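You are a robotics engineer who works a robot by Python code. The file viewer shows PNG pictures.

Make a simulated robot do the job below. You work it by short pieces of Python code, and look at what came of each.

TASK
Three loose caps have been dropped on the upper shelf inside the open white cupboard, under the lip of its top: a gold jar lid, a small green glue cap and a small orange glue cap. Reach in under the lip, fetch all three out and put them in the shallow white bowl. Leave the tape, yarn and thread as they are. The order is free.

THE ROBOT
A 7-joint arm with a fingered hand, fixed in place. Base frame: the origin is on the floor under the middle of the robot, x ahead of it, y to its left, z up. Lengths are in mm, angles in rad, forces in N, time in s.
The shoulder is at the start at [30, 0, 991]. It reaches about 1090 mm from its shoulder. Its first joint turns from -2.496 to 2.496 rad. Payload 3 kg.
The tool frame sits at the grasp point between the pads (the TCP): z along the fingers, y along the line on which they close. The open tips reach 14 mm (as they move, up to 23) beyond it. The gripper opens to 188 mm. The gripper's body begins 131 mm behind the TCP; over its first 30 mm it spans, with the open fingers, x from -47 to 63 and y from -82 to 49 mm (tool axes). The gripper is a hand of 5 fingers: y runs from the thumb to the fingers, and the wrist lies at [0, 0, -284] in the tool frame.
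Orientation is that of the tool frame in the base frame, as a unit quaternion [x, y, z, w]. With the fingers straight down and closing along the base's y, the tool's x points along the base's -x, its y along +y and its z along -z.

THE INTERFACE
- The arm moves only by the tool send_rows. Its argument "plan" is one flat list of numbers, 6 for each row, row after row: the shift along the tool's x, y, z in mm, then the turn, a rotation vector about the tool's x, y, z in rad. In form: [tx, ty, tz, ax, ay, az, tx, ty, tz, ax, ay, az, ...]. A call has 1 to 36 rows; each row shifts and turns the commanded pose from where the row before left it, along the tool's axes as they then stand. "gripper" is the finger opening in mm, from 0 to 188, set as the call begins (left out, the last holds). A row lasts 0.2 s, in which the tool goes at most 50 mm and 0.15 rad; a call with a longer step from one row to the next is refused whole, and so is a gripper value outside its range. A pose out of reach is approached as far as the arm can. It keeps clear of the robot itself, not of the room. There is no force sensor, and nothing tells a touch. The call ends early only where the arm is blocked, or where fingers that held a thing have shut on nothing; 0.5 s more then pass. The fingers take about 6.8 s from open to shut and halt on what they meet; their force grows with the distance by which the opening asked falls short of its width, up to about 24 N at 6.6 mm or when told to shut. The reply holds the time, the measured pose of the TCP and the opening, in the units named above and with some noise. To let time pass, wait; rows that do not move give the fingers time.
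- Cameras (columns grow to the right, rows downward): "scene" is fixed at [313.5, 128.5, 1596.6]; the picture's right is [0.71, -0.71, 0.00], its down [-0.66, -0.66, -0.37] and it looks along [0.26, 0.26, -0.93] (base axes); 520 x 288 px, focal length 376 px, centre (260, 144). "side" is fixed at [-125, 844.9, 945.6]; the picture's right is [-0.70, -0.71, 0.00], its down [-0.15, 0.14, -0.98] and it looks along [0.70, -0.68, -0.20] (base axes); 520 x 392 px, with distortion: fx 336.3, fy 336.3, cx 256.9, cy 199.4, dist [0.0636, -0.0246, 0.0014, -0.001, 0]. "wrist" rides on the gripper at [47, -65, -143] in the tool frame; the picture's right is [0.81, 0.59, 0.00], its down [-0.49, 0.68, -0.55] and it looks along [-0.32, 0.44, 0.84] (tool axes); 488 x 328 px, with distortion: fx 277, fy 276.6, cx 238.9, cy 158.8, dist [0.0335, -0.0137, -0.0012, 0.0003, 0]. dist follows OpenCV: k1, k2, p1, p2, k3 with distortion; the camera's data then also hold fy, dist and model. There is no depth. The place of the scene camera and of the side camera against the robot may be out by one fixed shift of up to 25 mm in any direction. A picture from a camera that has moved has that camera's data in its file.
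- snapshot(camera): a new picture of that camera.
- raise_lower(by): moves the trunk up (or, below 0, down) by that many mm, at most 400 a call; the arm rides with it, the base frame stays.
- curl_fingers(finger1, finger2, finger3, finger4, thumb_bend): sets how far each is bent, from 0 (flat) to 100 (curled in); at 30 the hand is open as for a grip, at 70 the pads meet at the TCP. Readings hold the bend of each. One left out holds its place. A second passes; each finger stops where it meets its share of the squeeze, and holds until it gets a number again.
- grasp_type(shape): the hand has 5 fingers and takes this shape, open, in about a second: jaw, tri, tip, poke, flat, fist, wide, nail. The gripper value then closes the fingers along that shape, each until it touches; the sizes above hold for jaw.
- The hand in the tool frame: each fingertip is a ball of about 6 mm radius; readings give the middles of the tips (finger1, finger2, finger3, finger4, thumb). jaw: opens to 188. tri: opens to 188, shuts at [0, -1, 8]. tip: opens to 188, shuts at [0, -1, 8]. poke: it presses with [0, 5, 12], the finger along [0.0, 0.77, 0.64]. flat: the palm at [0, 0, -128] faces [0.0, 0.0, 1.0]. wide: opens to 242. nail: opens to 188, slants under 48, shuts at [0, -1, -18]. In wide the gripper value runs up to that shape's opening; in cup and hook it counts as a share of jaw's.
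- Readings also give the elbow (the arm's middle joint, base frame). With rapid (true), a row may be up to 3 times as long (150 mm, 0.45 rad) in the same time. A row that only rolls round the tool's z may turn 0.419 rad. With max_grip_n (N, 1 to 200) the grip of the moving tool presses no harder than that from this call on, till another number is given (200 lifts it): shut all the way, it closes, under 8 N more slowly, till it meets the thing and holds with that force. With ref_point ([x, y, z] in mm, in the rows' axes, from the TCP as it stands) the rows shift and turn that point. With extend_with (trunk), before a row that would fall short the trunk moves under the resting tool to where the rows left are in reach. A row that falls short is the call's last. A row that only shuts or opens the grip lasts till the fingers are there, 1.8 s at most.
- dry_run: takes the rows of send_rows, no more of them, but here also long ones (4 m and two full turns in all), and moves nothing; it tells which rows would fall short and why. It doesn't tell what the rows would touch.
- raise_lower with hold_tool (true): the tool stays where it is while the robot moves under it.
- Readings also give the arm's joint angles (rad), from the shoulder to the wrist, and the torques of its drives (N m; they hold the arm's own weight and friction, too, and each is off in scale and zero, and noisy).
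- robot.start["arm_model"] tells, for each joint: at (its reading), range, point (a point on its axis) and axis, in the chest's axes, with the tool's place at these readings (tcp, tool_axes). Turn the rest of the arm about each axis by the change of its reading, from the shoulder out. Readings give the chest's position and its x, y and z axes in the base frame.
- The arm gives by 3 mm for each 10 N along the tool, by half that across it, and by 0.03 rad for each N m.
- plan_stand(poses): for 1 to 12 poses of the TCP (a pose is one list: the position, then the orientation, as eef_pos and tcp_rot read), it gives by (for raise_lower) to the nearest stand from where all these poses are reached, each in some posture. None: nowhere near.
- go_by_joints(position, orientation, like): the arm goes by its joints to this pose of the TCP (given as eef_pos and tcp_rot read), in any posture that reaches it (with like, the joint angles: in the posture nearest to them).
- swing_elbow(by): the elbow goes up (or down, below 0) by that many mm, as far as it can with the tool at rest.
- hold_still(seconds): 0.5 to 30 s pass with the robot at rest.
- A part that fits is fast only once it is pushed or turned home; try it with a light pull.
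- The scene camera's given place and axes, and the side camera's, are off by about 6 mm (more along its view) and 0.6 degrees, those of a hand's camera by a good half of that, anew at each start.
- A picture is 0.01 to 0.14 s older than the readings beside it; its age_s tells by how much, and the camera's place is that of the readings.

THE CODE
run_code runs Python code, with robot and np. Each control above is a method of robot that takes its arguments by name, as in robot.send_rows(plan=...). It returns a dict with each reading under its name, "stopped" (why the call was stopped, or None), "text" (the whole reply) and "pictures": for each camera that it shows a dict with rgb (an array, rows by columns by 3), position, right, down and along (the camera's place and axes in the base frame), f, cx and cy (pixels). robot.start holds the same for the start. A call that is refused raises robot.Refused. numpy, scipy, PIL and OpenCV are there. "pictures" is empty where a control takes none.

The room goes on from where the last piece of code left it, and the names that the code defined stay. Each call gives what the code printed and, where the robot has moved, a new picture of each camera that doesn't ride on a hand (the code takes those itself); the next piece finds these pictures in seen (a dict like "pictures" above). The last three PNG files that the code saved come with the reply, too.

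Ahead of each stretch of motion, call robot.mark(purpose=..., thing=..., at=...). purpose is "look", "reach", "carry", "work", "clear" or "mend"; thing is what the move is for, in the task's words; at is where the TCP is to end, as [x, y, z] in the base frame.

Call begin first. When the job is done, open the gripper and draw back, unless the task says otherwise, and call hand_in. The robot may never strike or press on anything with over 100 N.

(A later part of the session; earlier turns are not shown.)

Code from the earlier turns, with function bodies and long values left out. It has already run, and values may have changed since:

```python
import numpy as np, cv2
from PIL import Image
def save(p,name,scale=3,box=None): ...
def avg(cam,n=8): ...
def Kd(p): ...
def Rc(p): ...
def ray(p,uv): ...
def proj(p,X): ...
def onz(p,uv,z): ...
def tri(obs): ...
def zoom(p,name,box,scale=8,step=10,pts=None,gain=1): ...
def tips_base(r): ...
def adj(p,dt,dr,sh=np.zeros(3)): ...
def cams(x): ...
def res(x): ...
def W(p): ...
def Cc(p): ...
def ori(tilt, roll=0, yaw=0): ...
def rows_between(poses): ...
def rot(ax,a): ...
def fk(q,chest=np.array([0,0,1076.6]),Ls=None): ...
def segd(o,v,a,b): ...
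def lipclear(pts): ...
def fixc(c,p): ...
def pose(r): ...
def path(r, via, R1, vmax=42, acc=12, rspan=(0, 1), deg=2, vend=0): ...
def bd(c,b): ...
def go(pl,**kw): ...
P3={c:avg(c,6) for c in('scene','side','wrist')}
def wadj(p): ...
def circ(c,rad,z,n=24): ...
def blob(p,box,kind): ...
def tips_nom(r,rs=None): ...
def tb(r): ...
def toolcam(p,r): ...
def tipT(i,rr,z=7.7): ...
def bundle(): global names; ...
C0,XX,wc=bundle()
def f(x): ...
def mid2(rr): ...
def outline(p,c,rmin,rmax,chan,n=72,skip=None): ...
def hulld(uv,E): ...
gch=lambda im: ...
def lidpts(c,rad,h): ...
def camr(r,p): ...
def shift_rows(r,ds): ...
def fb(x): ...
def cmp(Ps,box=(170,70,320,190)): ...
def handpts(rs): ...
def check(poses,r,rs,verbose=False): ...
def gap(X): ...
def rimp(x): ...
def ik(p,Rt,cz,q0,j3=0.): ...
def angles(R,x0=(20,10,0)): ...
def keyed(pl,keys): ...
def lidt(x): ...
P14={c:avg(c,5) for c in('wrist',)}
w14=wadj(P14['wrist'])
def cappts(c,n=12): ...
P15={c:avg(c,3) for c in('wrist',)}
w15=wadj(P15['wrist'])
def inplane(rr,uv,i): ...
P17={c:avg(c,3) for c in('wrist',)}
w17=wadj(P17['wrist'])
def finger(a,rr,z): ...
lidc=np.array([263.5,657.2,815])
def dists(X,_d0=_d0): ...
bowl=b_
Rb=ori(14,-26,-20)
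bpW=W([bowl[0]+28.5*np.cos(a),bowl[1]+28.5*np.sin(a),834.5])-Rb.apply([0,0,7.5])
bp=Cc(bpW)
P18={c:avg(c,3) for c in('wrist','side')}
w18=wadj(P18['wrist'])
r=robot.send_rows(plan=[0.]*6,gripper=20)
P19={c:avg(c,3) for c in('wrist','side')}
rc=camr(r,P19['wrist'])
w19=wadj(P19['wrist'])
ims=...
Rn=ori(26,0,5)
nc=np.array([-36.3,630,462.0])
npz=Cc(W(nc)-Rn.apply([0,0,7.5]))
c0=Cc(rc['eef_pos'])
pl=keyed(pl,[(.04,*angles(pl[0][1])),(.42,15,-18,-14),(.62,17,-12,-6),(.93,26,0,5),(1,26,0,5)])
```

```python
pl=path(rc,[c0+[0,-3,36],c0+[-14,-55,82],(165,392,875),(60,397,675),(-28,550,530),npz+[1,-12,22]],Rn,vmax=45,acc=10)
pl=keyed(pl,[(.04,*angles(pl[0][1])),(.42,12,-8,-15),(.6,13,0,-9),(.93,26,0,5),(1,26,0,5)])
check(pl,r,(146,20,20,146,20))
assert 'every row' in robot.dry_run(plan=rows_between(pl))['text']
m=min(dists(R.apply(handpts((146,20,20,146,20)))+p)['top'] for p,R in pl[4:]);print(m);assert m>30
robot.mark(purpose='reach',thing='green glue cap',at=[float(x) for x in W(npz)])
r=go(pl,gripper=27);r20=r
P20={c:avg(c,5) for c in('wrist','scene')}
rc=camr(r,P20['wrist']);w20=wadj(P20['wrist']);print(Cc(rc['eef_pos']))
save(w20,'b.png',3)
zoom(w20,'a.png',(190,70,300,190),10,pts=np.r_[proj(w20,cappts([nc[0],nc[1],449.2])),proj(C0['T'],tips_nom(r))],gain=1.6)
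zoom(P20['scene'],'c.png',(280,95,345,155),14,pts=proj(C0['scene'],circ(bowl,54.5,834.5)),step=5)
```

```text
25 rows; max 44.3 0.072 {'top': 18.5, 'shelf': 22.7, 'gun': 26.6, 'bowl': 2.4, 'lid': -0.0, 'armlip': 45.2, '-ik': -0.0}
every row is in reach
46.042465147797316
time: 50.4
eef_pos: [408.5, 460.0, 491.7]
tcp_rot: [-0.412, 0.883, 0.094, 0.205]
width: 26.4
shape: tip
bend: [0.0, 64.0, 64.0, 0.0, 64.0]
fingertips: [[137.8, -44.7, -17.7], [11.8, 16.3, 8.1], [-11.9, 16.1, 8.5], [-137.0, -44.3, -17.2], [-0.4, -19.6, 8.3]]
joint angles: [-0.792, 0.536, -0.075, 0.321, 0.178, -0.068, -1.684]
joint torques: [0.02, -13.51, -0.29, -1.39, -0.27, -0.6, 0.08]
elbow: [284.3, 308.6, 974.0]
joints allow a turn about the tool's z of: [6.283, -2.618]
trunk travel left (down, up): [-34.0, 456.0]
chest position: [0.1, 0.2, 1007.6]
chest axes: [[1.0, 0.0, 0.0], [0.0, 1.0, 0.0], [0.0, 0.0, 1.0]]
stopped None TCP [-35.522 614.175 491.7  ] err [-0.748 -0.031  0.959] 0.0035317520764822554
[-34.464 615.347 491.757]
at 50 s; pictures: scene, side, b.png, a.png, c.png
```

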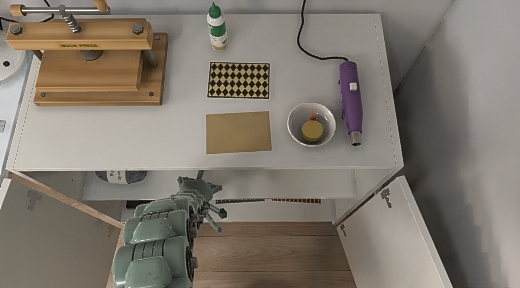

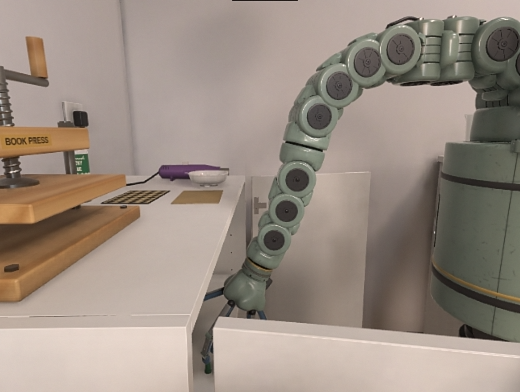

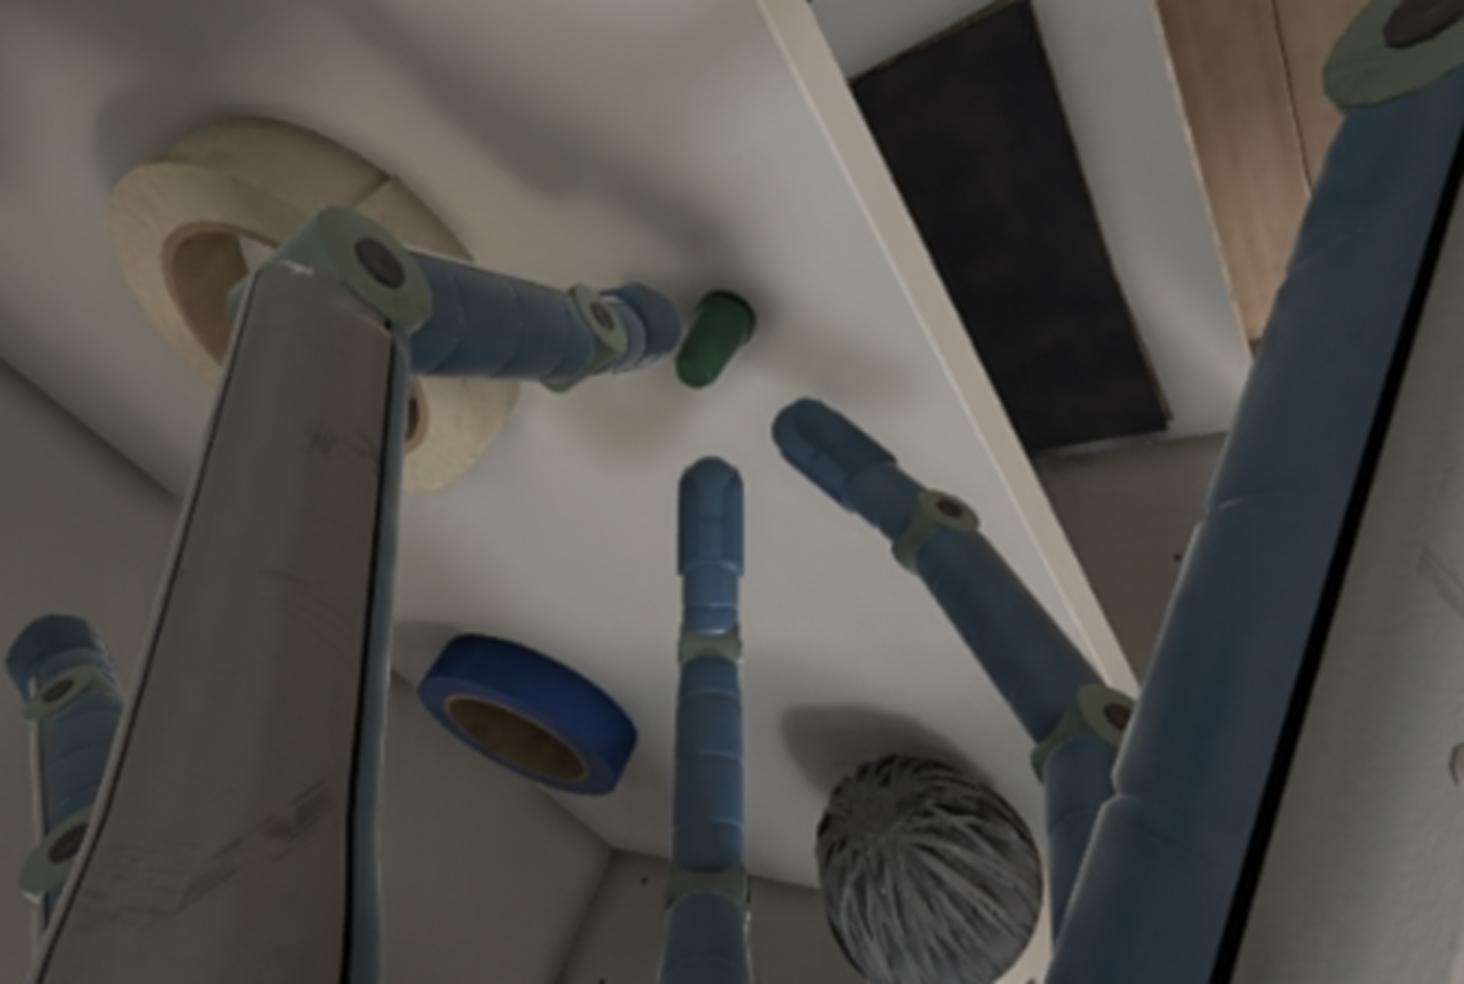

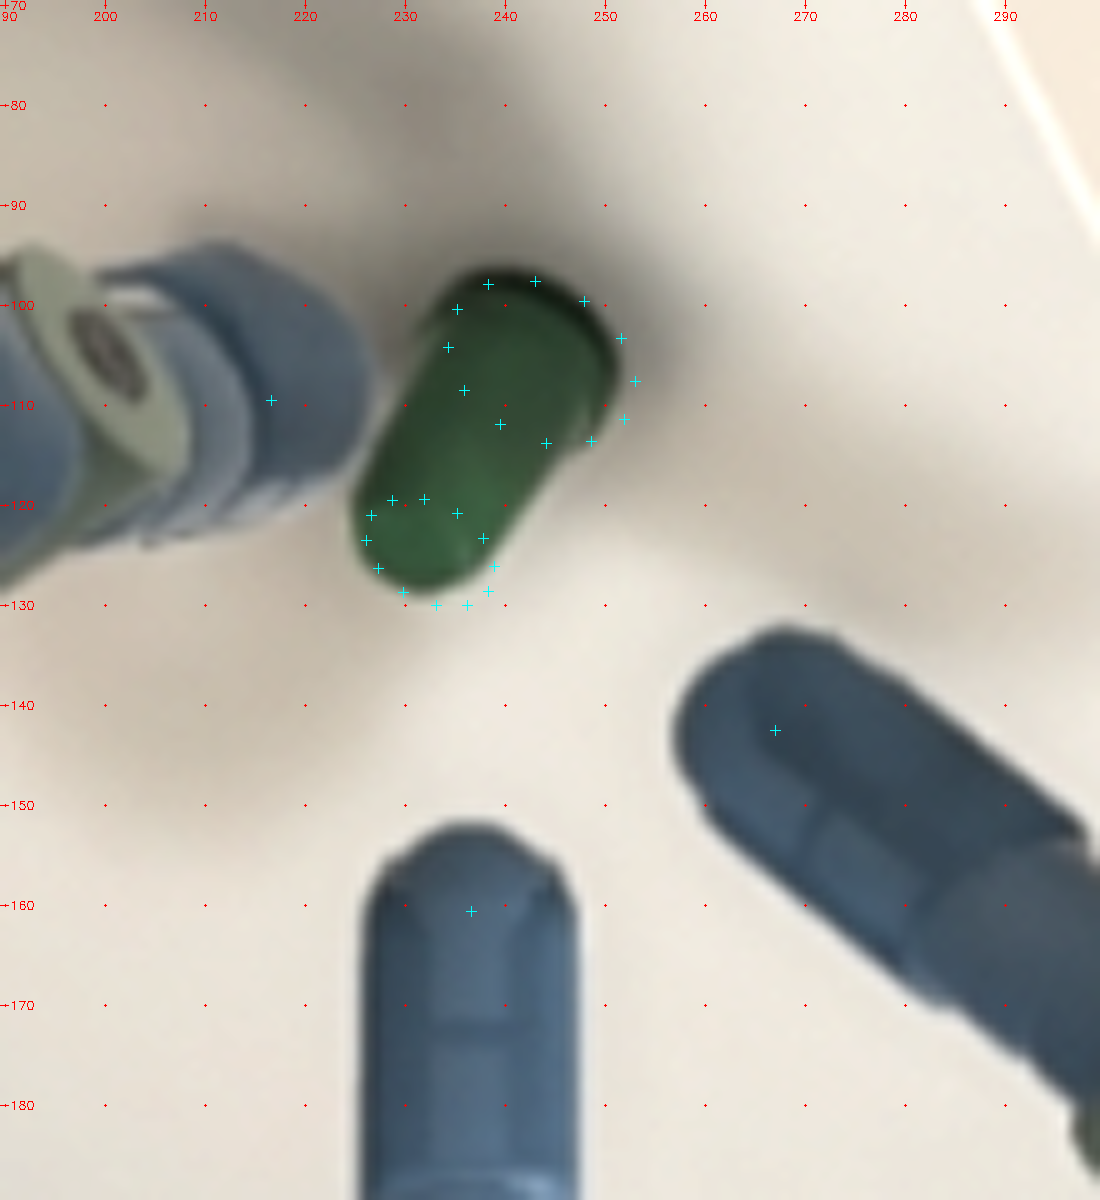

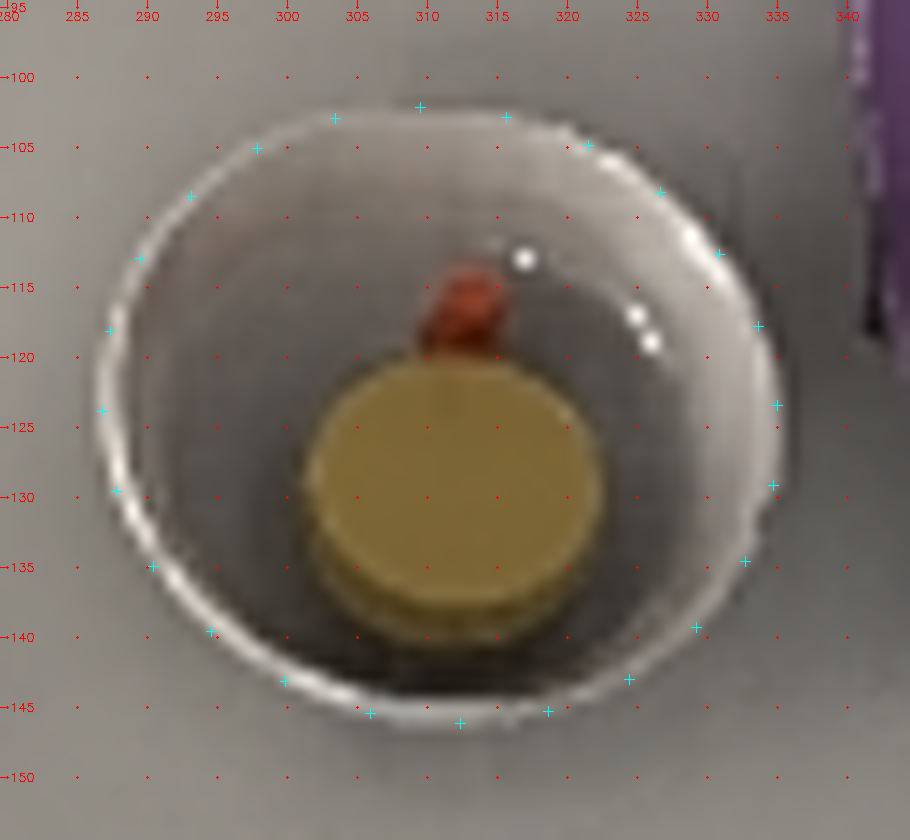

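```python
nt=Cc(onz(w20,(231,123.6),470.7));print(nt)
nc=np.array([nt[0]-.3,nt[1]-.5,462.0]);npz=Cc(W(nc)-Rn.apply([0,0,7.5]))
pl=path(rc,[npz+[0.3,-3,9],npz],Rn,vmax=11,acc=8)
r=go(pl);r21=r
P21={c:avg(c,3) for c in('wrist',)}
rc=camr(r,P21['wrist']);w21=wadj(P21['wrist']);print(Cc(rc['eef_pos']),npz);print(Cc(tb(rc)))
cmp([P15,P21],(190,85,300,185))
```

```text
[-35.037 630.429 470.7  ]
time: 51.7
eef_pos: [417.5, 469.5, 469.5]
tcp_rot: [-0.416, 0.881, 0.096, 0.205]
width: 26.4
shape: tip
bend: [0.0, 64.0, 64.0, 0.0, 64.0]
fingertips: [[137.8, -44.7, -17.7], [10.7, 15.9, 6.8], [-11.9, 16.1, 8.5], [-137.0, -44.3, -17.2], [-0.4, -19.6, 8.3]]
joint angles: [-0.817, 0.569, -0.047, 0.283, 0.169, -0.051, -1.717]
joint torques: [-0.09, -13.35, -0.65, -1.6, -0.17, -0.41, 0.08]
elbow: [290.3, 308.6, 944.8]
joints allow a turn about the tool's z of: [6.283, -2.967]
trunk travel left (down, up): [-34.0, 456.0]
chest position: [0.1, 0.2, 1007.6]
chest axes: [[1.0, 0.0, 0.0], [0.0, 1.0, 0.0], [0.0, 0.0, 1.0]]
stopped None TCP [-35.856 627.257 469.5  ] err [-0.144  0.996  0.759] 0.008461175819888565
[-36.845 627.227 468.436] [-35.051 626.653 468.741]
[[ 20.172 499.863 425.13 ]
 [-51.622 618.973 456.749]
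 [-54.271 639.508 466.845]
 [ -3.381 745.636 545.585]
 [-17.636 632.343 461.708]]
at 52 s; pictures: scene, side, a.png
```

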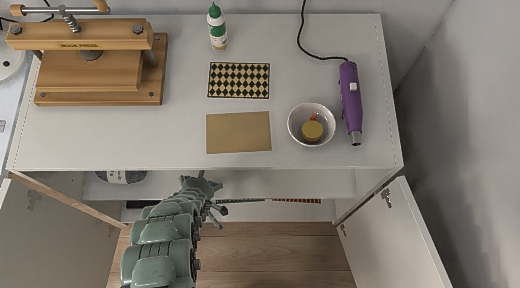

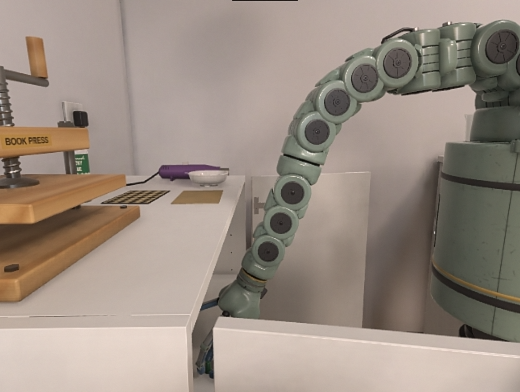

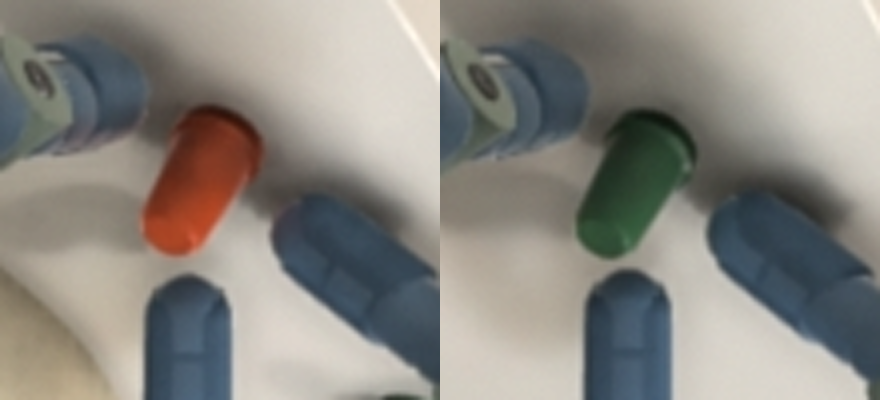

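```python
r=robot.send_rows(plan=[0.]*6,gripper=0,max_grip_n=6);print(r['width'],r['bend'],r['fingertips'],r['stopped']);r22=r
P22={c:avg(c,2) for c in('wrist',)}
assert 7<r['width']<14
robot.mark(purpose='carry',thing='green glue cap',at=[float(x) for x in W([242,682,845])])
r=robot.send_rows(plan=shift_rows(r,[(0,-.5,4),(0,-3,7),(.5,-5,6)]));print(r['text'],r['stopped']);r23=r
P23={c:avg(c,3) for c in('wrist',)}
rc=camr(r,P23['wrist'])
cmp([P22,P23],(190,85,300,185))
otop=Cc(tri([(C0['scene'],(313.1,115.2)),(w19,(242,125.5))])[0]);print('orange top',otop)
_d1=dists
def dists(X,_d1=_d1):
    d=_d1(X);c=Cc(X)
    d['orange']=np.hypot(np.maximum(np.hypot(c[:,0]-otop[0],c[:,1]-otop[1])-5,0),np.maximum(c[:,2]-830,0)).min()-6.5
    return d
HS=[handpts(x) for x in((105,12,9,105,10),(125,13,11,125,12),(146,15,15,146,15))]
out=[]
for az in range(0,200,10):
    a=np.radians(az);c=lidc[:2]+34*np.array([np.cos(a),np.sin(a)])+[.9,1.5]
    if np.linalg.norm(c-otop[:2])<17:continue
    for roll in range(-90,41,10):
        Rb=ori(14,roll,-20);Xs=[Rb.apply(H-[0,0,7.5]) for H in HS]
        for z in range(832,850):
            ds=[dists(X+W([c[0],c[1],z])) for X in Xs];m={k:round(float(min(d[k] for d in ds)),1) for k in ds[0] if k!='shelf'}
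            if m['bowl']>4 and m['lid']>2.5 and m['orange']>2.5 and m['top']>6 and m['gun']>12:out.append((z,az,roll,c.round(1),m));break
out.sort(key=lambda x:x[0])
for o_ in out[:25]:print(o_)
```

```text
8.3 [10.0, 67.0, 68.0, 7.0, 69.0] [[123.2, -39.7, -5.7], [7.4, 9.9, 7.5], [-5.5, 9.6, 7.0], [-126.6, -41.2, -7.4], [-0.1, -10.3, 9.2]] None
time: 54.6
eef_pos: [410.7, 463.7, 483.8]
tcp_rot: [-0.415, 0.881, 0.096, 0.206]
width: 8.2
shape: tip
bend: [17.0, 67.0, 68.0, 17.0, 69.0]
fingertips: [[114.6, -36.5, -0.6], [7.2, 10.7, 7.8], [-5.5, 9.6, 7.0], [-113.4, -36.6, -1.0], [-0.1, -10.3, 9.2]]
joint angles: [-0.792, 0.545, -0.07, 0.311, 0.166, -0.066, -1.691]
joint torques: [-0.35, -13.73, -0.14, -2.22, -0.2, -0.4, 0.09]
elbow: [289.4, 309.3, 964.7]
joints allow a turn about the tool's z of: [6.283, -2.618]
trunk travel left (down, up): [-34.0, 456.0]
chest position: [0.1, 0.2, 1007.6]
chest axes: [[1.0, 0.0, 0.0], [0.0, 1.0, 0.0], [0.0, 0.0, 1.0]] None
orange top [268.26  688.27  827.726]
(840, 120, -40, array([247.4, 688.1]), {'top': 18.0, 'gun': 12.2, 'bowl': 4.3, 'lid': 9.5, 'orange': 6.1})
(840, 120, 10, array([247.4, 688.1]), {'top': 6.3, 'gun': 16.4, 'bowl': 4.2, 'lid': 10.7, 'orange': 4.4})
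(841, 120, -30, array([247.4, 688.1]), {'top': 15.4, 'gun': 31.2, 'bowl': 4.6, 'lid': 11.8, 'orange': 6.2})
(841, 120, -20, array([247.4, 688.1]), {'top': 12.4, 'gun': 49.2, 'bowl': 4.3, 'lid': 13.5, 'orange': 5.6})
(841, 120, -10, array([247.4, 688.1]), {'top': 10.0, 'gun': 41.3, 'bowl': 4.3, 'lid': 13.5, 'orange': 5.1})
(841, 120, 0, array([247.4, 688.1]), {'top': 8.3, 'gun': 28.2, 'bowl': 4.5, 'lid': 12.4, 'orange': 4.9})
(841, 130, 0, array([242.5, 684.7]), {'top': 8.3, 'gun': 32.1, 'bowl': 4.5, 'lid': 12.3, 'orange': 7.9})
(841, 130, 10, array([242.5, 684.7]), {'top': 7.3, 'gun': 20.6, 'bowl': 4.8, 'lid': 11.7, 'orange': 9.0})
(842, 130, -40, array([242.5, 684.7]), {'top': 20.0, 'gun': 18.4, 'bowl': 4.5, 'lid': 12.3, 'orange': 9.2})
(842, 130, -30, array([242.5, 684.7]), {'top': 16.4, 'gun': 37.0, 'bowl': 4.4, 'lid': 13.9, 'orange': 8.4})
(842, 130, -20, array([242.5, 684.7]), {'top': 13.4, 'gun': 53.9, 'bowl': 4.4, 'lid': 14.9, 'orange': 8.0})
(842, 130, -10, array([242.5, 684.7]), {'top': 11.0, 'gun': 46.0, 'bowl': 4.8, 'lid': 14.0, 'orange': 8.1})
(842, 140, -20, array([238.4, 680.6]), {'top': 13.4, 'gun': 57.5, 'bowl': 4.1, 'lid': 14.5, 'orange': 11.1})
(842, 140, -10, array([238.4, 680.6]), {'top': 11.0, 'gun': 49.7, 'bowl': 4.6, 'lid': 13.9, 'orange': 11.7})
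(842, 140, 0, array([238.4, 680.6]), {'top': 9.3, 'gun': 36.1, 'bowl': 4.4, 'lid': 13.3, 'orange': 12.8})
(843, 20, -90, array([296.3, 670.3]), {'top': 29.9, 'gun': 13.5, 'bowl': 4.3, 'lid': 11.4, 'orange': 20.7})
(843, 30, 40, array([293.8, 675.7]), {'top': 10.9, 'gun': 12.6, 'bowl': 4.5, 'lid': 15.4, 'orange': 9.1})
(843, 130, 20, array([242.5, 684.7]), {'top': 9.1, 'gun': 12.8, 'bowl': 5.6, 'lid': 13.1, 'orange': 11.8})
(843, 140, -40, array([238.4, 680.6]), {'top': 21.0, 'gun': 24.4, 'bowl': 4.3, 'lid': 14.3, 'orange': 12.3})
(843, 140, -30, array([238.4, 680.6]), {'top': 17.4, 'gun': 42.4, 'bowl': 4.4, 'lid': 15.8, 'orange': 11.8})
(843, 140, 10, array([238.4, 680.6]), {'top': 9.3, 'gun': 25.1, 'bowl': 4.6, 'lid': 13.7, 'orange': 14.9})
(843, 140, 20, array([238.4, 680.6]), {'top': 9.1, 'gun': 15.5, 'bowl': 4.4, 'lid': 13.1, 'orange': 16.7})
(843, 150, -20, array([235. , 675.7]), {'top': 14.4, 'gun': 61.0, 'bowl': 4.6, 'lid': 15.3, 'orange': 15.8})
(843, 150, -10, array([235. , 675.7]), {'top': 12.0, 'gun': 53.1, 'bowl': 4.1, 'lid': 14.8, 'orange': 16.8})
(844, 50, -20, array([286.3, 684.7]), {'top': 15.4, 'gun': 16.6, 'bowl': 4.7, 'lid': 12.3, 'orange': 7.2})
at 55 s; pictures: scene, side, a.png
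```

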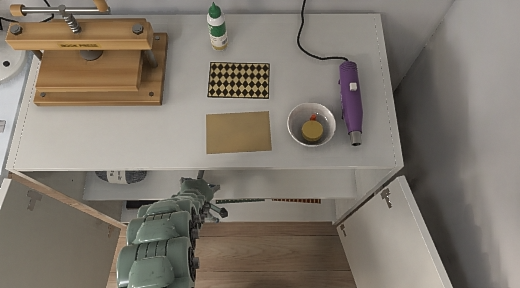

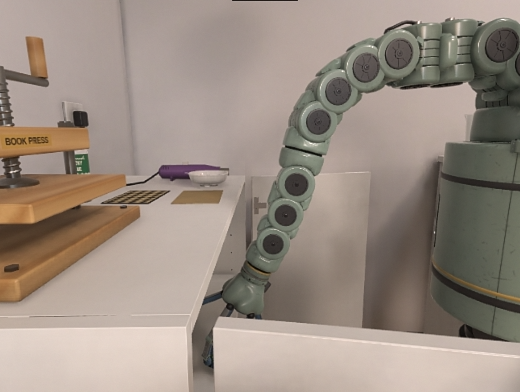

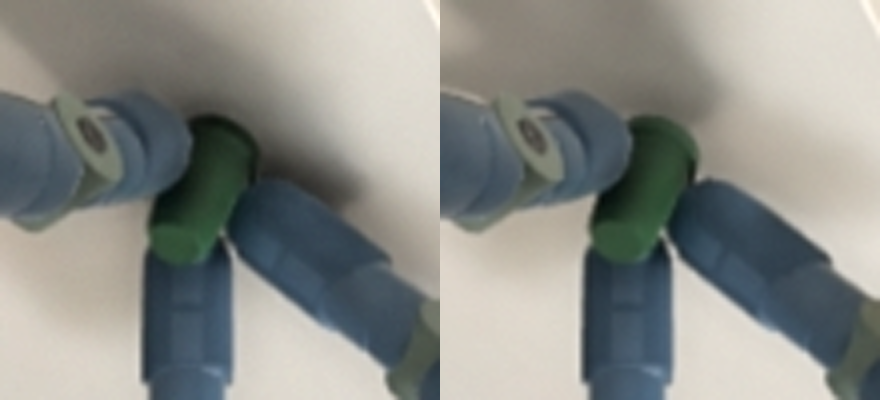

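```python
bx=(210,100,280,170)
ims=[cv2.resize(np.clip(P['wrist']['rgb'][bx[1]:bx[3],bx[0]:bx[2]]*2.,0,255).astype(np.uint8),None,fx=7,fy=7,interpolation=cv2.INTER_CUBIC).copy() for P in(P17,P22,P23)]
for im in ims:
    for k in range(0,490,70):
        for j in range(0,490,70):cv2.circle(im,(k,j),1,(255,255,0),-1)
Image.fromarray(np.hstack(ims)).save('a.png')
Rb=ori(14,-22,-20)
bpW=W([247,686,840])-Rb.apply([0,0,7.5]);bp=Cc(bpW)
ds=[dists(Rb.apply(H)+bpW) for H in HS];print(bp,{k:round(min(d[k] for d in ds),1) for k in ds[0]})
c0=Cc(rc['eef_pos'])
pl=path(rc,[c0+[5,-50,32],(55,412,665),(145,408,850),(218,565,928),bp+[-4,-14,55],bp+[0,0,18]],Rb,vmax=42,acc=9)
pl=keyed(pl,[(.06,26,0,5),(.42,16,-6,-9),(.9,14,-22,-20),(1,14,-22,-20)])
check(pl,r,(125,12,9,125,10),True)
```

```text
[246.379 684.295 847.277] {'top': np.float64(12.0), 'shelf': np.float64(366.0), 'gun': np.float64(46.9), 'bowl': np.float64(4.9), 'lid': np.float64(11.8), 'orange': np.float64(4.8)}
[-35. 618. 484.] [-0.78  0.54 -0.08  0.31  0.16 -0.07 -1.68] {'top': 161, 'shelf': 18, 'gun': 360, 'bowl': 296, 'lid': 303, 'orange': 248, 'armlip': 46, '-ik': 0}
[-35. 614. 487.] [-0.77  0.54 -0.08  0.32  0.16 -0.07 -1.67] {'top': 158, 'shelf': 21, 'gun': 360, 'bowl': 296, 'lid': 303, 'orange': 249, 'armlip': 49, '-ik': 0}
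[-33. 603. 494.] [-0.75  0.52 -0.11  0.34  0.15 -0.09 -1.64] {'top': 151, 'shelf': 28, 'gun': 358, 'bowl': 295, 'lid': 303, 'orange': 252, 'armlip': 55, '-ik': 0}
[-29. 586. 507.] [-0.74  0.5  -0.13  0.38  0.11 -0.11 -1.57] {'top': 138, 'shelf': 41, 'gun': 355, 'bowl': 294, 'lid': 302, 'orange': 256, 'armlip': 64, '-ik': 0}
[-22. 563. 525.] [-0.75  0.47 -0.12  0.42  0.05 -0.14 -1.49] {'top': 124, 'shelf': 64, 'gun': 350, 'bowl': 284, 'lid': 294, 'orange': 249, 'armlip': 75, '-ik': 0}
[-10. 536. 549.] [-0.77  0.44 -0.1   0.47  0.01 -0.16 -1.45] {'top': 110, 'shelf': 96, 'gun': 345, 'bowl': 267, 'lid': 277, 'orange': 240, 'armlip': 89, '-ik': 0}
[  3. 508. 574.] [-0.78  0.4  -0.08  0.51 -0.01 -0.17 -1.44] {'top': 97, 'shelf': 132, 'gun': 334, 'bowl': 249, 'lid': 259, 'orange': 231, 'armlip': 108, '-ik': 0}
[ 18. 480. 600.] [-0.78  0.36 -0.07  0.55 -0.03 -0.17 -1.44] {'top': 84, 'shelf': 168, 'gun': 313, 'bowl': 230, 'lid': 240, 'orange': 224, 'armlip': 129, '-ik': 0}
[ 34. 456. 629.] [-0.76  0.32 -0.06  0.58 -0.05 -0.15 -1.45] {'top': 76, 'shelf': 205, 'gun': 291, 'bowl': 212, 'lid': 222, 'orange': 219, 'armlip': 149, '-ik': 0}
[ 50. 436. 659.] [-0.72  0.28 -0.05  0.6  -0.07 -0.13 -1.46] {'top': 66, 'shelf': 242, 'gun': 269, 'bowl': 192, 'lid': 204, 'orange': 214, 'armlip': 171, '-ik': 0}
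[ 68. 421. 693.] [-0.68  0.24 -0.04  0.61 -0.1  -0.1  -1.48] {'top': 57, 'shelf': 277, 'gun': 245, 'bowl': 172, 'lid': 183, 'orange': 210, 'armlip': 194, '-ik': 0}
[ 85. 413. 728.] [-0.63  0.19 -0.02  0.62 -0.14 -0.07 -1.51] {'top': 47, 'shelf': 312, 'gun': 222, 'bowl': 148, 'lid': 165, 'orange': 204, 'armlip': 217, '-ik': 0}
[103. 410. 764.] [-0.57  0.15 -0.    0.62 -0.18 -0.02 -1.55] {'top': 46, 'shelf': 344, 'gun': 200, 'bowl': 126, 'lid': 149, 'orange': 195, 'armlip': 239, '-ik': 0}
[122. 414. 800.] [-0.53  0.12  0.02  0.6  -0.21  0.04 -1.59] {'top': 51, 'shelf': 374, 'gun': 181, 'bowl': 107, 'lid': 135, 'orange': 181, 'armlip': 259, '-ik': 0}
[141. 426. 833.] [-0.5   0.11  0.05  0.57 -0.25  0.1  -1.64] {'top': 67, 'shelf': 400, 'gun': 164, 'bowl': 92, 'lid': 122, 'orange': 165, 'armlip': 275, '-ik': 0}
[159. 447. 862.] [-0.5   0.11  0.08  0.52 -0.27  0.16 -1.68] {'top': 87, 'shelf': 419, 'gun': 150, 'bowl': 83, 'lid': 112, 'orange': 148, 'armlip': 285, '-ik': 0}
[177. 477. 884.] [-0.52  0.13  0.1   0.47 -0.28  0.21 -1.72] {'top': 108, 'shelf': 433, 'gun': 139, 'bowl': 82, 'lid': 106, 'orange': 131, 'armlip': 289, '-ik': 0}
[192. 510. 900.] [-0.55  0.16  0.12  0.41 -0.28  0.26 -1.77] {'top': 99, 'shelf': 441, 'gun': 135, 'bowl': 92, 'lid': 107, 'orange': 118, 'armlip': 290, '-ik': 0}
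[207. 546. 912.] [-0.59  0.19  0.13  0.34 -0.27  0.31 -1.83] {'top': 97, 'shelf': 448, 'gun': 133, 'bowl': 92, 'lid': 117, 'orange': 113, 'armlip': 292, '-ik': 0}
[220. 581. 918.] [-0.63  0.23  0.14  0.28 -0.24  0.36 -1.88] {'top': 98, 'shelf': 452, 'gun': 123, 'bowl': 76, 'lid': 100, 'orange': 115, 'armlip': 291, '-ik': 0}
[229. 613. 916.] [-0.66  0.28  0.15  0.21 -0.2   0.4  -1.93] {'top': 96, 'shelf': 448, 'gun': 110, 'bowl': 66, 'lid': 85, 'orange': 102, 'armlip': 287, '-ik': 0}
[235. 639. 908.] [-0.67  0.32  0.15  0.16 -0.16  0.43 -1.96] {'top': 88, 'shelf': 436, 'gun': 100, 'bowl': 57, 'lid': 73, 'orange': 80, 'armlip': 279, '-ik': 0}
[240. 659. 898.] [-0.67  0.36  0.14  0.11 -0.13  0.45 -1.98] {'top': 73, 'shelf': 423, 'gun': 84, 'bowl': 49, 'lid': 60, 'orange': 61, 'armlip': 268, '-ik': 0}
[243. 672. 886.] [-0.67  0.39  0.14  0.07 -0.1   0.47 -1.99] {'top': 58, 'shelf': 410, 'gun': 69, 'bowl': 41, 'lid': 48, 'orange': 45, 'armlip': 256, '-ik': 0}
[245. 680. 875.] [-0.67  0.41  0.14  0.05 -0.08  0.48 -1.99] {'top': 46, 'shelf': 399, 'gun': 60, 'bowl': 32, 'lid': 38, 'orange': 33, 'armlip': 246, '-ik': 0}
[246. 683. 868.] [-0.67  0.42  0.14  0.04 -0.07  0.48 -2.  ] {'top': 38, 'shelf': 392, 'gun': 55, 'bowl': 24, 'lid': 31, 'orange': 26, 'armlip': 238, '-ik': 0}
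[246. 684. 865.] [-0.67  0.42  0.14  0.04 -0.07  0.48 -2.  ] {'top': 35, 'shelf': 389, 'gun': 53, 'bowl': 22, 'lid': 28, 'orange': 23, 'armlip': 236, '-ik': 0}
26 rows; max 40.4 0.043 {'top': 35.2, 'shelf': 18.3, 'gun': 53.2, 'bowl': 21.6, 'lid': 28.3, 'orange': 22.9, 'armlip': 45.8, '-ik': -0.0}
every row is in reach
at 55 s; pictures: scene, side, a.png
```

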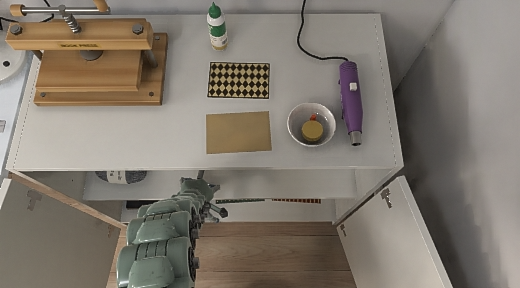

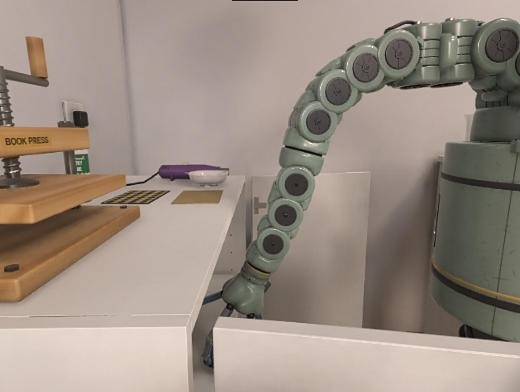

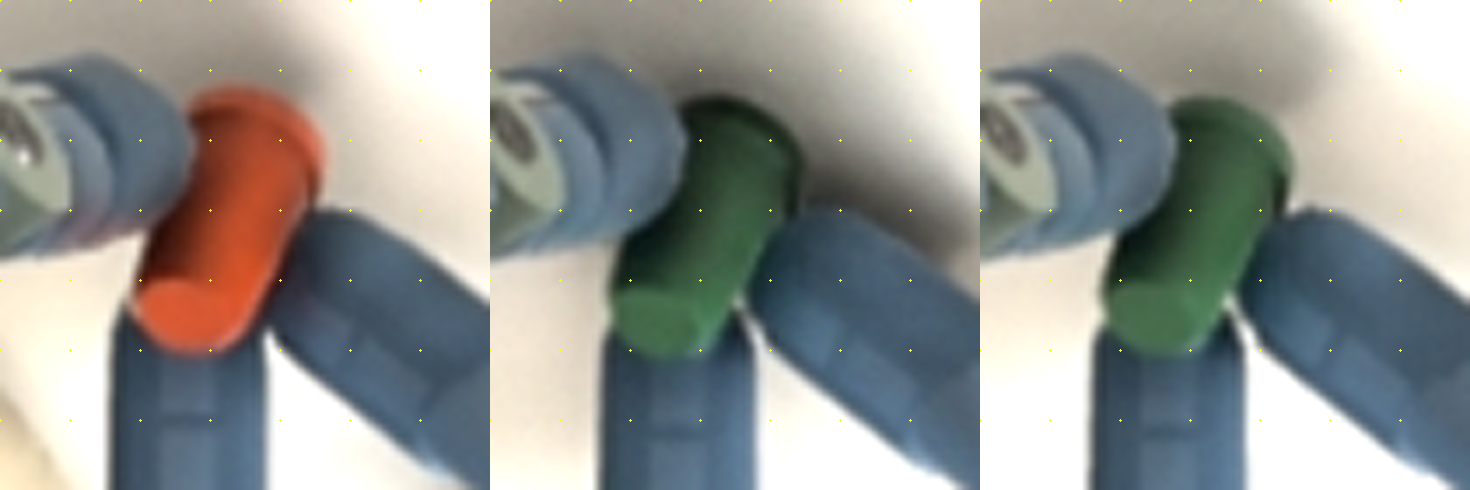

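```python
robot.mark(purpose='carry',thing='green glue cap',at=[float(x) for x in bpW])
r=go(pl);r24=r
P24={c:avg(c,3) for c in('wrist','side')}
rc=camr(r,P24['wrist']);w24=wadj(P24['wrist']);print(Cc(rc['eef_pos']));print(Cc(tips_base(rc)))
zoom(w24,'a.png',(130,0,400,220),5,pts=np.r_[proj(w24,circ(bowl,54.5,834.5,36)),proj(w24,circ(lidc,23.7,821.5,18)),proj(w24,W(otop))],step=10)
```

```text
time: 60.2
eef_pos: [659.2, 310.4, 865.5]
tcp_rot: [-0.397, 0.91, 0.003, 0.123]
width: 7.8
shape: tip
bend: [25.0, 68.0, 68.0, 25.0, 68.0]
fingertips: [[103.3, -33.4, 5.1], [7.2, 10.7, 7.8], [-6.6, 8.6, 8.4], [-102.7, -33.5, 6.8], [-0.1, -10.3, 9.2]]
joint angles: [-0.744, 0.436, 0.185, 0.023, -0.08, 0.494, -2.023]
joint torques: [-0.41, -16.97, -1.69, -3.9, -0.29, -0.26, 0.05]
elbow: [396.7, 203.4, 1186.0]
joints allow a turn about the tool's z of: [5.061, -1.047]
trunk travel left (down, up): [-34.0, 456.0]
chest position: [0.8, 0.1, 1011.3]
chest axes: [[1.0, 0.0, 0.0], [0.0, 1.0, 0.0], [0.0, 0.0, 1.0]]
stopped None TCP [247.637 685.251 865.5  ] err [ 1.565 -0.211  0.223] 0.002526829681753902
[246.042 684.012 865.528]
[[284.255 585.341 840.704]
 [236.355 678.494 855.385]
 [237.89  692.122 858.055]
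 [275.45  786.391 884.752]
 [257.058 686.427 857.555]]
at 60 s; pictures: scene, side, a.png
```

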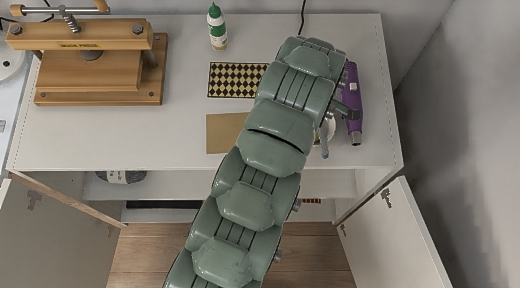

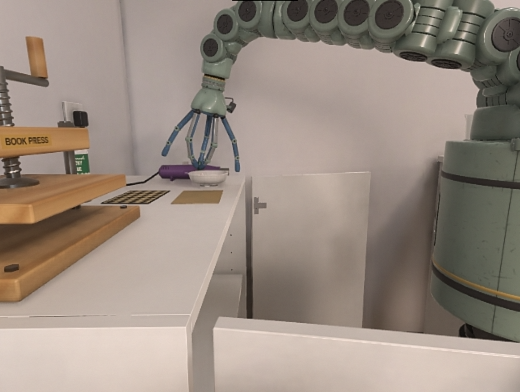

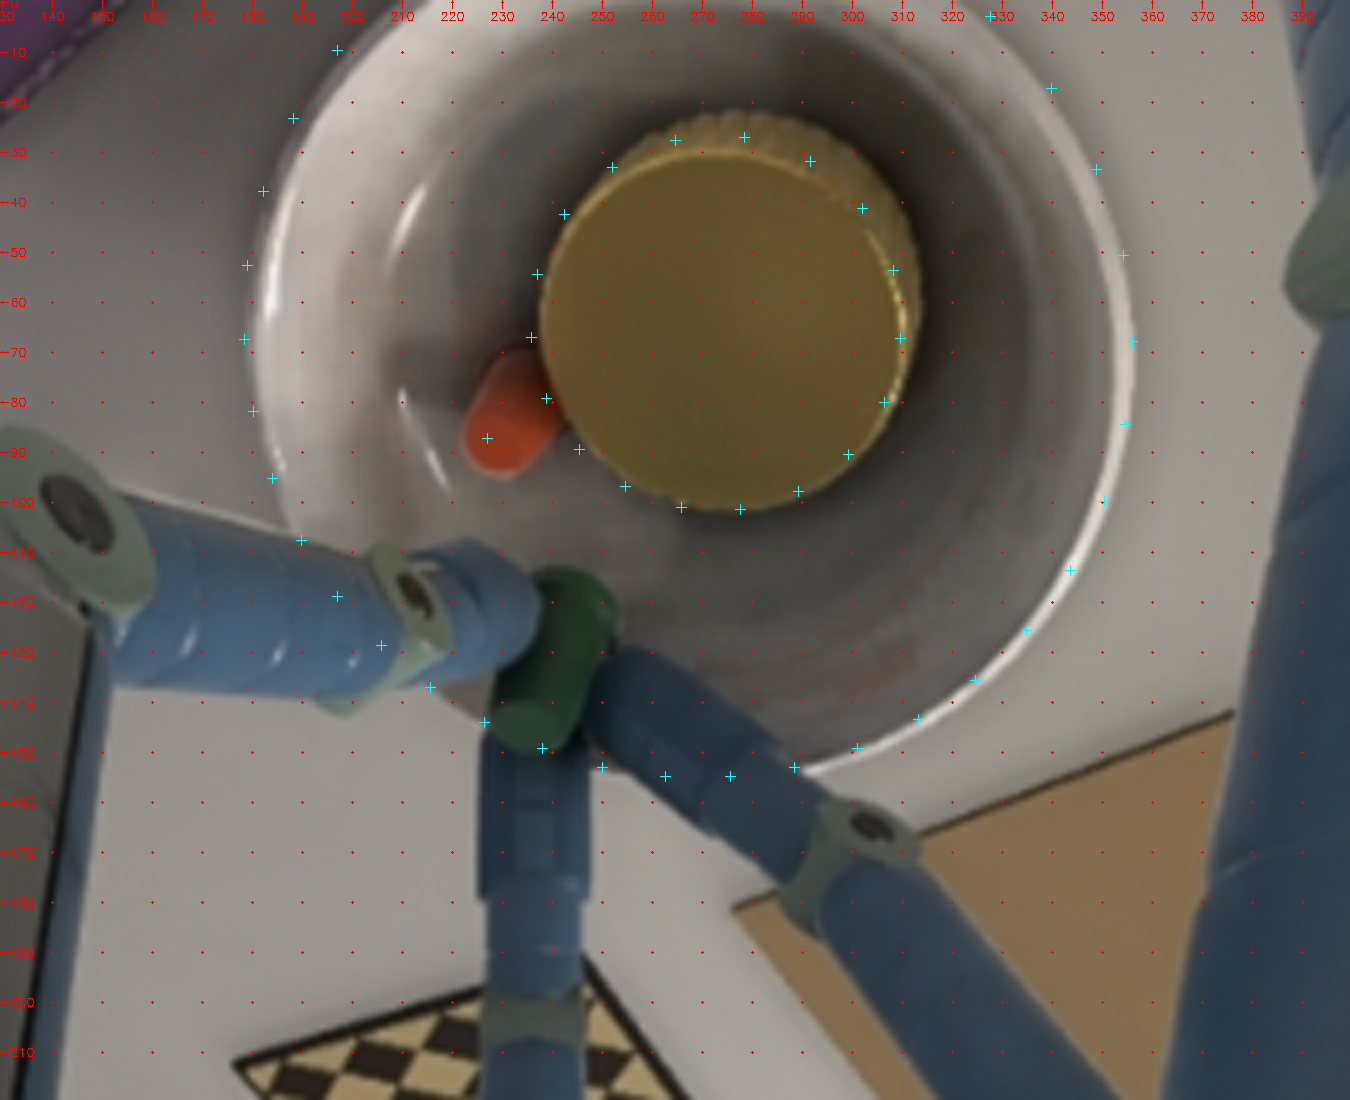

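```python
pl=path(rc,[bp+[-.3,0,-.3]],Rb,vmax=10,acc=8)
r=go(pl)
robot.mark(purpose='clear',thing='green glue cap',at=[float(x) for x in bpW])
r=robot.send_rows(plan=[0.]*6,gripper=19);print(r['width'],r['bend'],r['stopped']);r25=r
P25={c:avg(c,3) for c in('wrist','side')}
rc=camr(r,P25['wrist']);w25=wadj(P25['wrist']);print(Cc(rc['eef_pos']));print(Cc(tips_base(rc)))
zoom(w25,'a.png',(130,0,400,220),5,pts=np.r_[proj(w25,circ(bowl,54.5,834.5,36))],step=10,gain=1.3)
c0=Cc(rc['eef_pos']);endp=np.array([165,500,945.])
pl=path(rc,[c0+[0,-3,36],c0+[-14,-55,82],endp],Rb,vmax=40,acc=10)
check(pl,r,(146,20,20,146,20),True)
```

```text
time: 61.6
eef_pos: [657.7, 311.7, 846.6]
tcp_rot: [-0.398, 0.909, 0.003, 0.123]
width: 7.7
shape: tip
bend: [25.0, 68.0, 68.0, 25.0, 69.0]
fingertips: [[103.3, -33.4, 5.1], [6.9, 8.6, 8.2], [-6.6, 8.6, 8.4], [-102.7, -33.5, 6.8], [-0.1, -10.3, 9.2]]
joint angles: [-0.745, 0.435, 0.187, 0.042, -0.084, 0.468, -2.019]
joint torques: [0.21, -17.04, -1.89, -4.0, -0.19, -0.33, 0.07]
elbow: [398.4, 206.2, 1185.2]
joints allow a turn about the tool's z of: [5.061, -1.047]
trunk travel left (down, up): [-34.0, 456.0]
chest position: [0.8, 0.1, 1011.3]
chest axes: [[1.0, 0.0, 0.0], [0.0, 1.0, 0.0], [0.0, 0.0, 1.0]]
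stopped None TCP [245.657 685.112 846.6  ] err [ 0.278  0.877 -0.377] 0.004364396750559788
16.7 [0.0, 66.0, 66.0, 0.0, 67.0] None
[245.984 684.145 846.899]
[[294.435 549.043 836.581]
 [234.2   676.2   836.207]
 [233.265 694.682 840.512]
 [282.116 813.711 896.749]
 [262.624 686.315 840.192]]
[246. 684. 847.] [-0.74  0.43  0.19  0.04 -0.08  0.47 -2.02] {'top': 25, 'shelf': 379, 'gun': 46, 'bowl': 1, 'lid': 12, 'orange': 5, 'armlip': 217, '-ik': 0}
[246. 684. 852.] [-0.74  0.43  0.19  0.04 -0.09  0.47 -2.02] {'top': 30, 'shelf': 384, 'gun': 49, 'bowl': 5, 'lid': 16, 'orange': 10, 'armlip': 222, '-ik': 0}
[245. 681. 865.] [-0.74  0.42  0.19  0.04 -0.09  0.48 -2.02] {'top': 44, 'shelf': 398, 'gun': 58, 'bowl': 19, 'lid': 28, 'orange': 23, 'armlip': 236, '-ik': 0}
[243. 672. 886.] [-0.75  0.4   0.19  0.06 -0.12  0.48 -2.01] {'top': 65, 'shelf': 419, 'gun': 73, 'bowl': 37, 'lid': 47, 'orange': 45, 'armlip': 257, '-ik': 0}
[238. 651. 909.] [-0.74  0.35  0.19  0.12 -0.18  0.45 -1.98] {'top': 88, 'shelf': 442, 'gun': 93, 'bowl': 56, 'lid': 72, 'orange': 74, 'armlip': 280, '-ik': 0}
[224. 619. 923.] [-0.71  0.28  0.17  0.2  -0.24  0.41 -1.92] {'top': 101, 'shelf': 455, 'gun': 112, 'bowl': 73, 'lid': 90, 'orange': 103, 'armlip': 293, '-ik': 0}
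[209. 587. 931.] [-0.68  0.23  0.16  0.26 -0.27  0.37 -1.86] {'top': 109, 'shelf': 463, 'gun': 131, 'bowl': 87, 'lid': 109, 'orange': 132, 'armlip': 303, '-ik': 0}
[196. 561. 936.] [-0.65  0.2   0.14  0.31 -0.28  0.35 -1.82] {'top': 117, 'shelf': 470, 'gun': 151, 'bowl': 104, 'lid': 129, 'orange': 156, 'armlip': 312, '-ik': 0}
[185. 539. 940.] [-0.64  0.17  0.13  0.35 -0.29  0.33 -1.79] {'top': 125, 'shelf': 475, 'gun': 168, 'bowl': 121, 'lid': 147, 'orange': 163, 'armlip': 320, '-ik': 0}
[177. 522. 942.] [-0.62  0.15  0.12  0.37 -0.29  0.32 -1.76] {'top': 131, 'shelf': 480, 'gun': 183, 'bowl': 135, 'lid': 163, 'orange': 169, 'armlip': 326, '-ik': 0}
[170. 510. 944.] [-0.62  0.14  0.12  0.39 -0.29  0.31 -1.75] {'top': 137, 'shelf': 484, 'gun': 194, 'bowl': 146, 'lid': 172, 'orange': 175, 'armlip': 332, '-ik': 0}
[166. 503. 945.] [-0.61  0.13  0.11  0.4  -0.29  0.3  -1.74] {'top': 140, 'shelf': 486, 'gun': 198, 'bowl': 153, 'lid': 174, 'orange': 179, 'armlip': 335, '-ik': 0}
[165. 500. 945.] [-0.61  0.12  0.11  0.41 -0.29  0.3  -1.74] {'top': 142, 'shelf': 487, 'gun': 199, 'bowl': 155, 'lid': 175, 'orange': 181, 'armlip': 336, '-ik': 0}
12 rows; max 37.6 0.001 {'top': 25.3, 'shelf': 379.3, 'gun': 46.2, 'bowl': 0.9, 'lid': 12.0, 'orange': 4.8, 'armlip': 217.2, '-ik': -0.0}
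every row is in reach
at 63 s; pictures: scene, side, a.png
```

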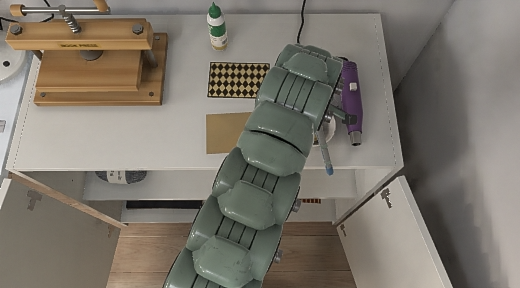

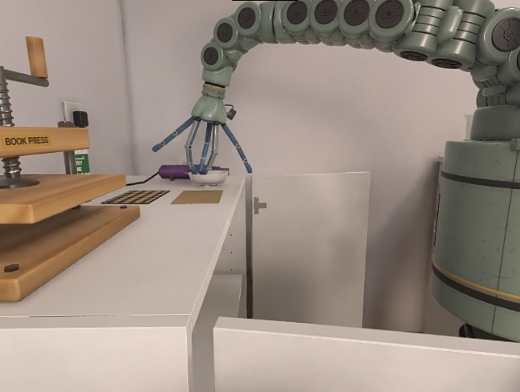

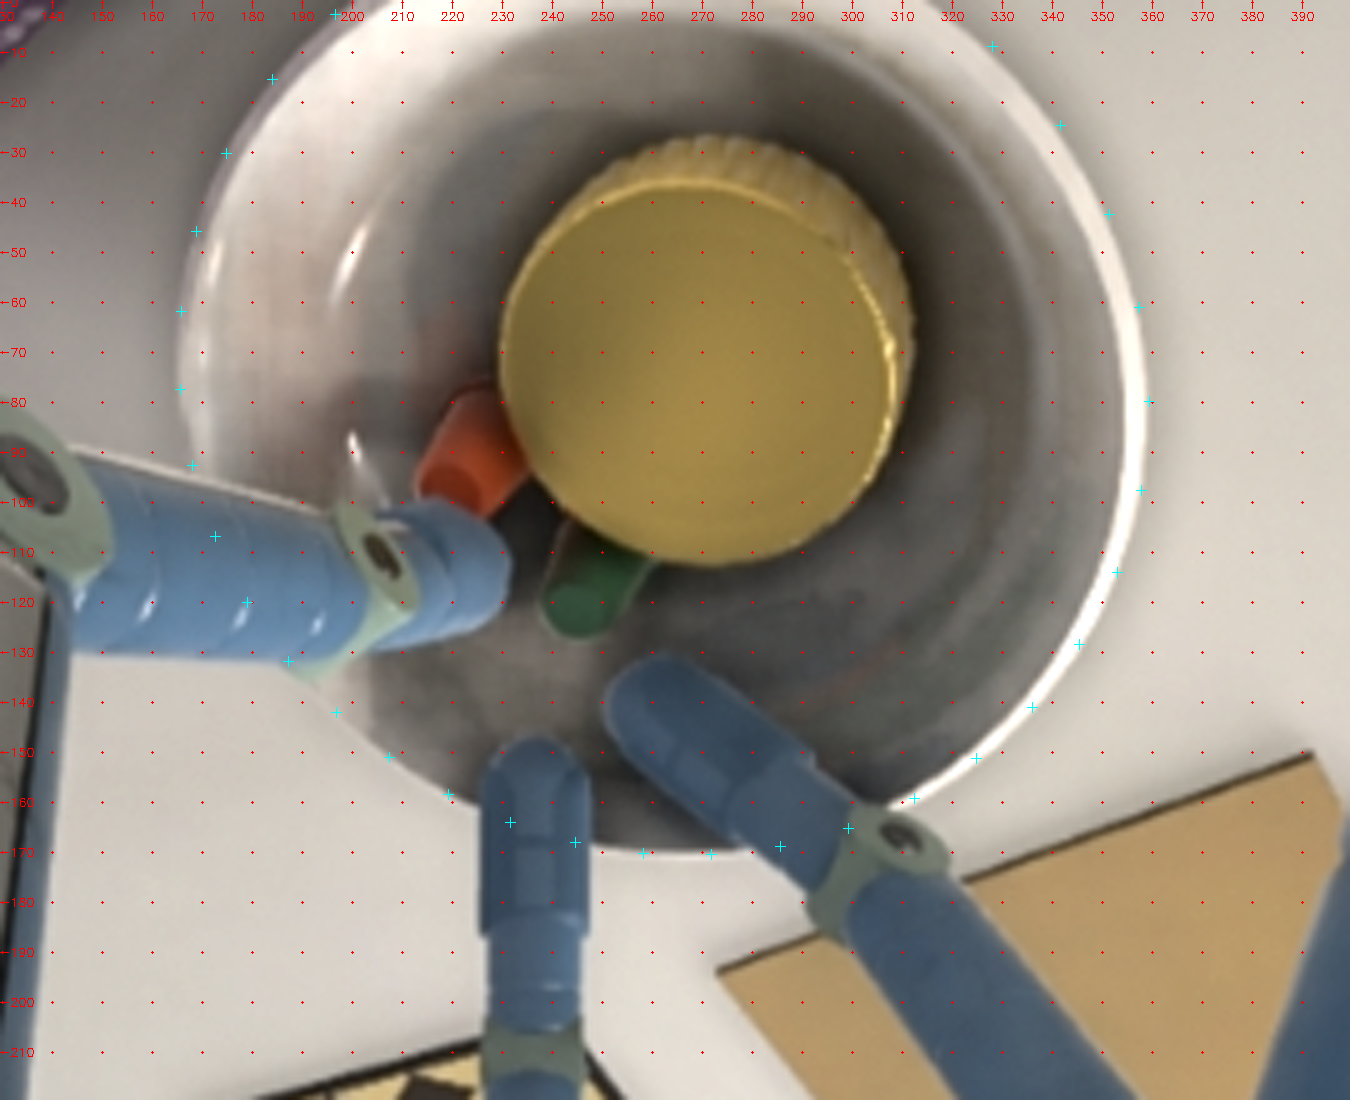

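```python
endp=np.array([175,470,950.])
pl=path(rc,[c0+[1,-3,36],c0+[-10,-55,82],endp],Rb,vmax=40,acc=13)
check(pl,r,(146,18,18,146,18))
robot.mark(purpose='clear',thing='green glue cap',at=[float(x) for x in W(endp)])
r=go(pl,gripper=85)
Pf={c:avg(c,5) for c in('wrist','side','scene')}
save(Pf['wrist'],'a.png',3)
zoom(Pf['scene'],'b.png',(280,95,345,155),14,pts=proj(C0['scene'],circ(bowl,54.5,834.5)),step=5)
d=np.clip(np.abs(Pf['scene']['rgb'].astype(int)-P3['scene']['rgb'])*3,0,255).astype(np.uint8)
save(np.vstack([Pf['scene']['rgb'],d]),'c.png',2)
```

```text
11 rows; max 39.1 0.001 {'top': 25.7, 'shelf': 379.7, 'gun': 47.5, 'bowl': 2.3, 'lid': 11.8, 'orange': 4.6, 'armlip': 217.2, '-ik': -0.0}
every row is in reach
time: 65.7
eef_pos: [457.0, 206.9, 948.4]
tcp_rot: [-0.396, 0.91, 0.004, 0.123]
width: 85.2
shape: tip
bend: [0.0, 52.0, 52.0, 0.0, 52.0]
fingertips: [[137.8, -45.3, -17.7], [28.7, 38.3, 8.2], [-29.2, 38.5, 7.2], [-137.3, -44.8, -18.1], [-0.6, -48.6, 6.8]]
joint angles: [-0.597, 0.093, 0.164, 0.436, -0.417, 0.297, -1.696]
joint torques: [-0.31, -10.03, -2.38, -2.51, -0.33, -0.51, 0.02]
elbow: [249.2, 68.8, 1364.8]
joints allow a turn about the tool's z of: [5.411, -1.571]
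trunk travel left (down, up): [-34.0, 456.0]
chest position: [0.7, 0.0, 1010.9]
chest axes: [[1.0, 0.0, 0.0001], [0.0, 1.0, 0.0001], [-0.0001, -0.0001, 1.0]]
stopped None TCP [177.531 469.19  948.4  ] err [ 1.22 -2.36 -1.6 ] 0.002895744623704716
at 66 s; pictures: scene, side, a.png, b.png, c.png
```

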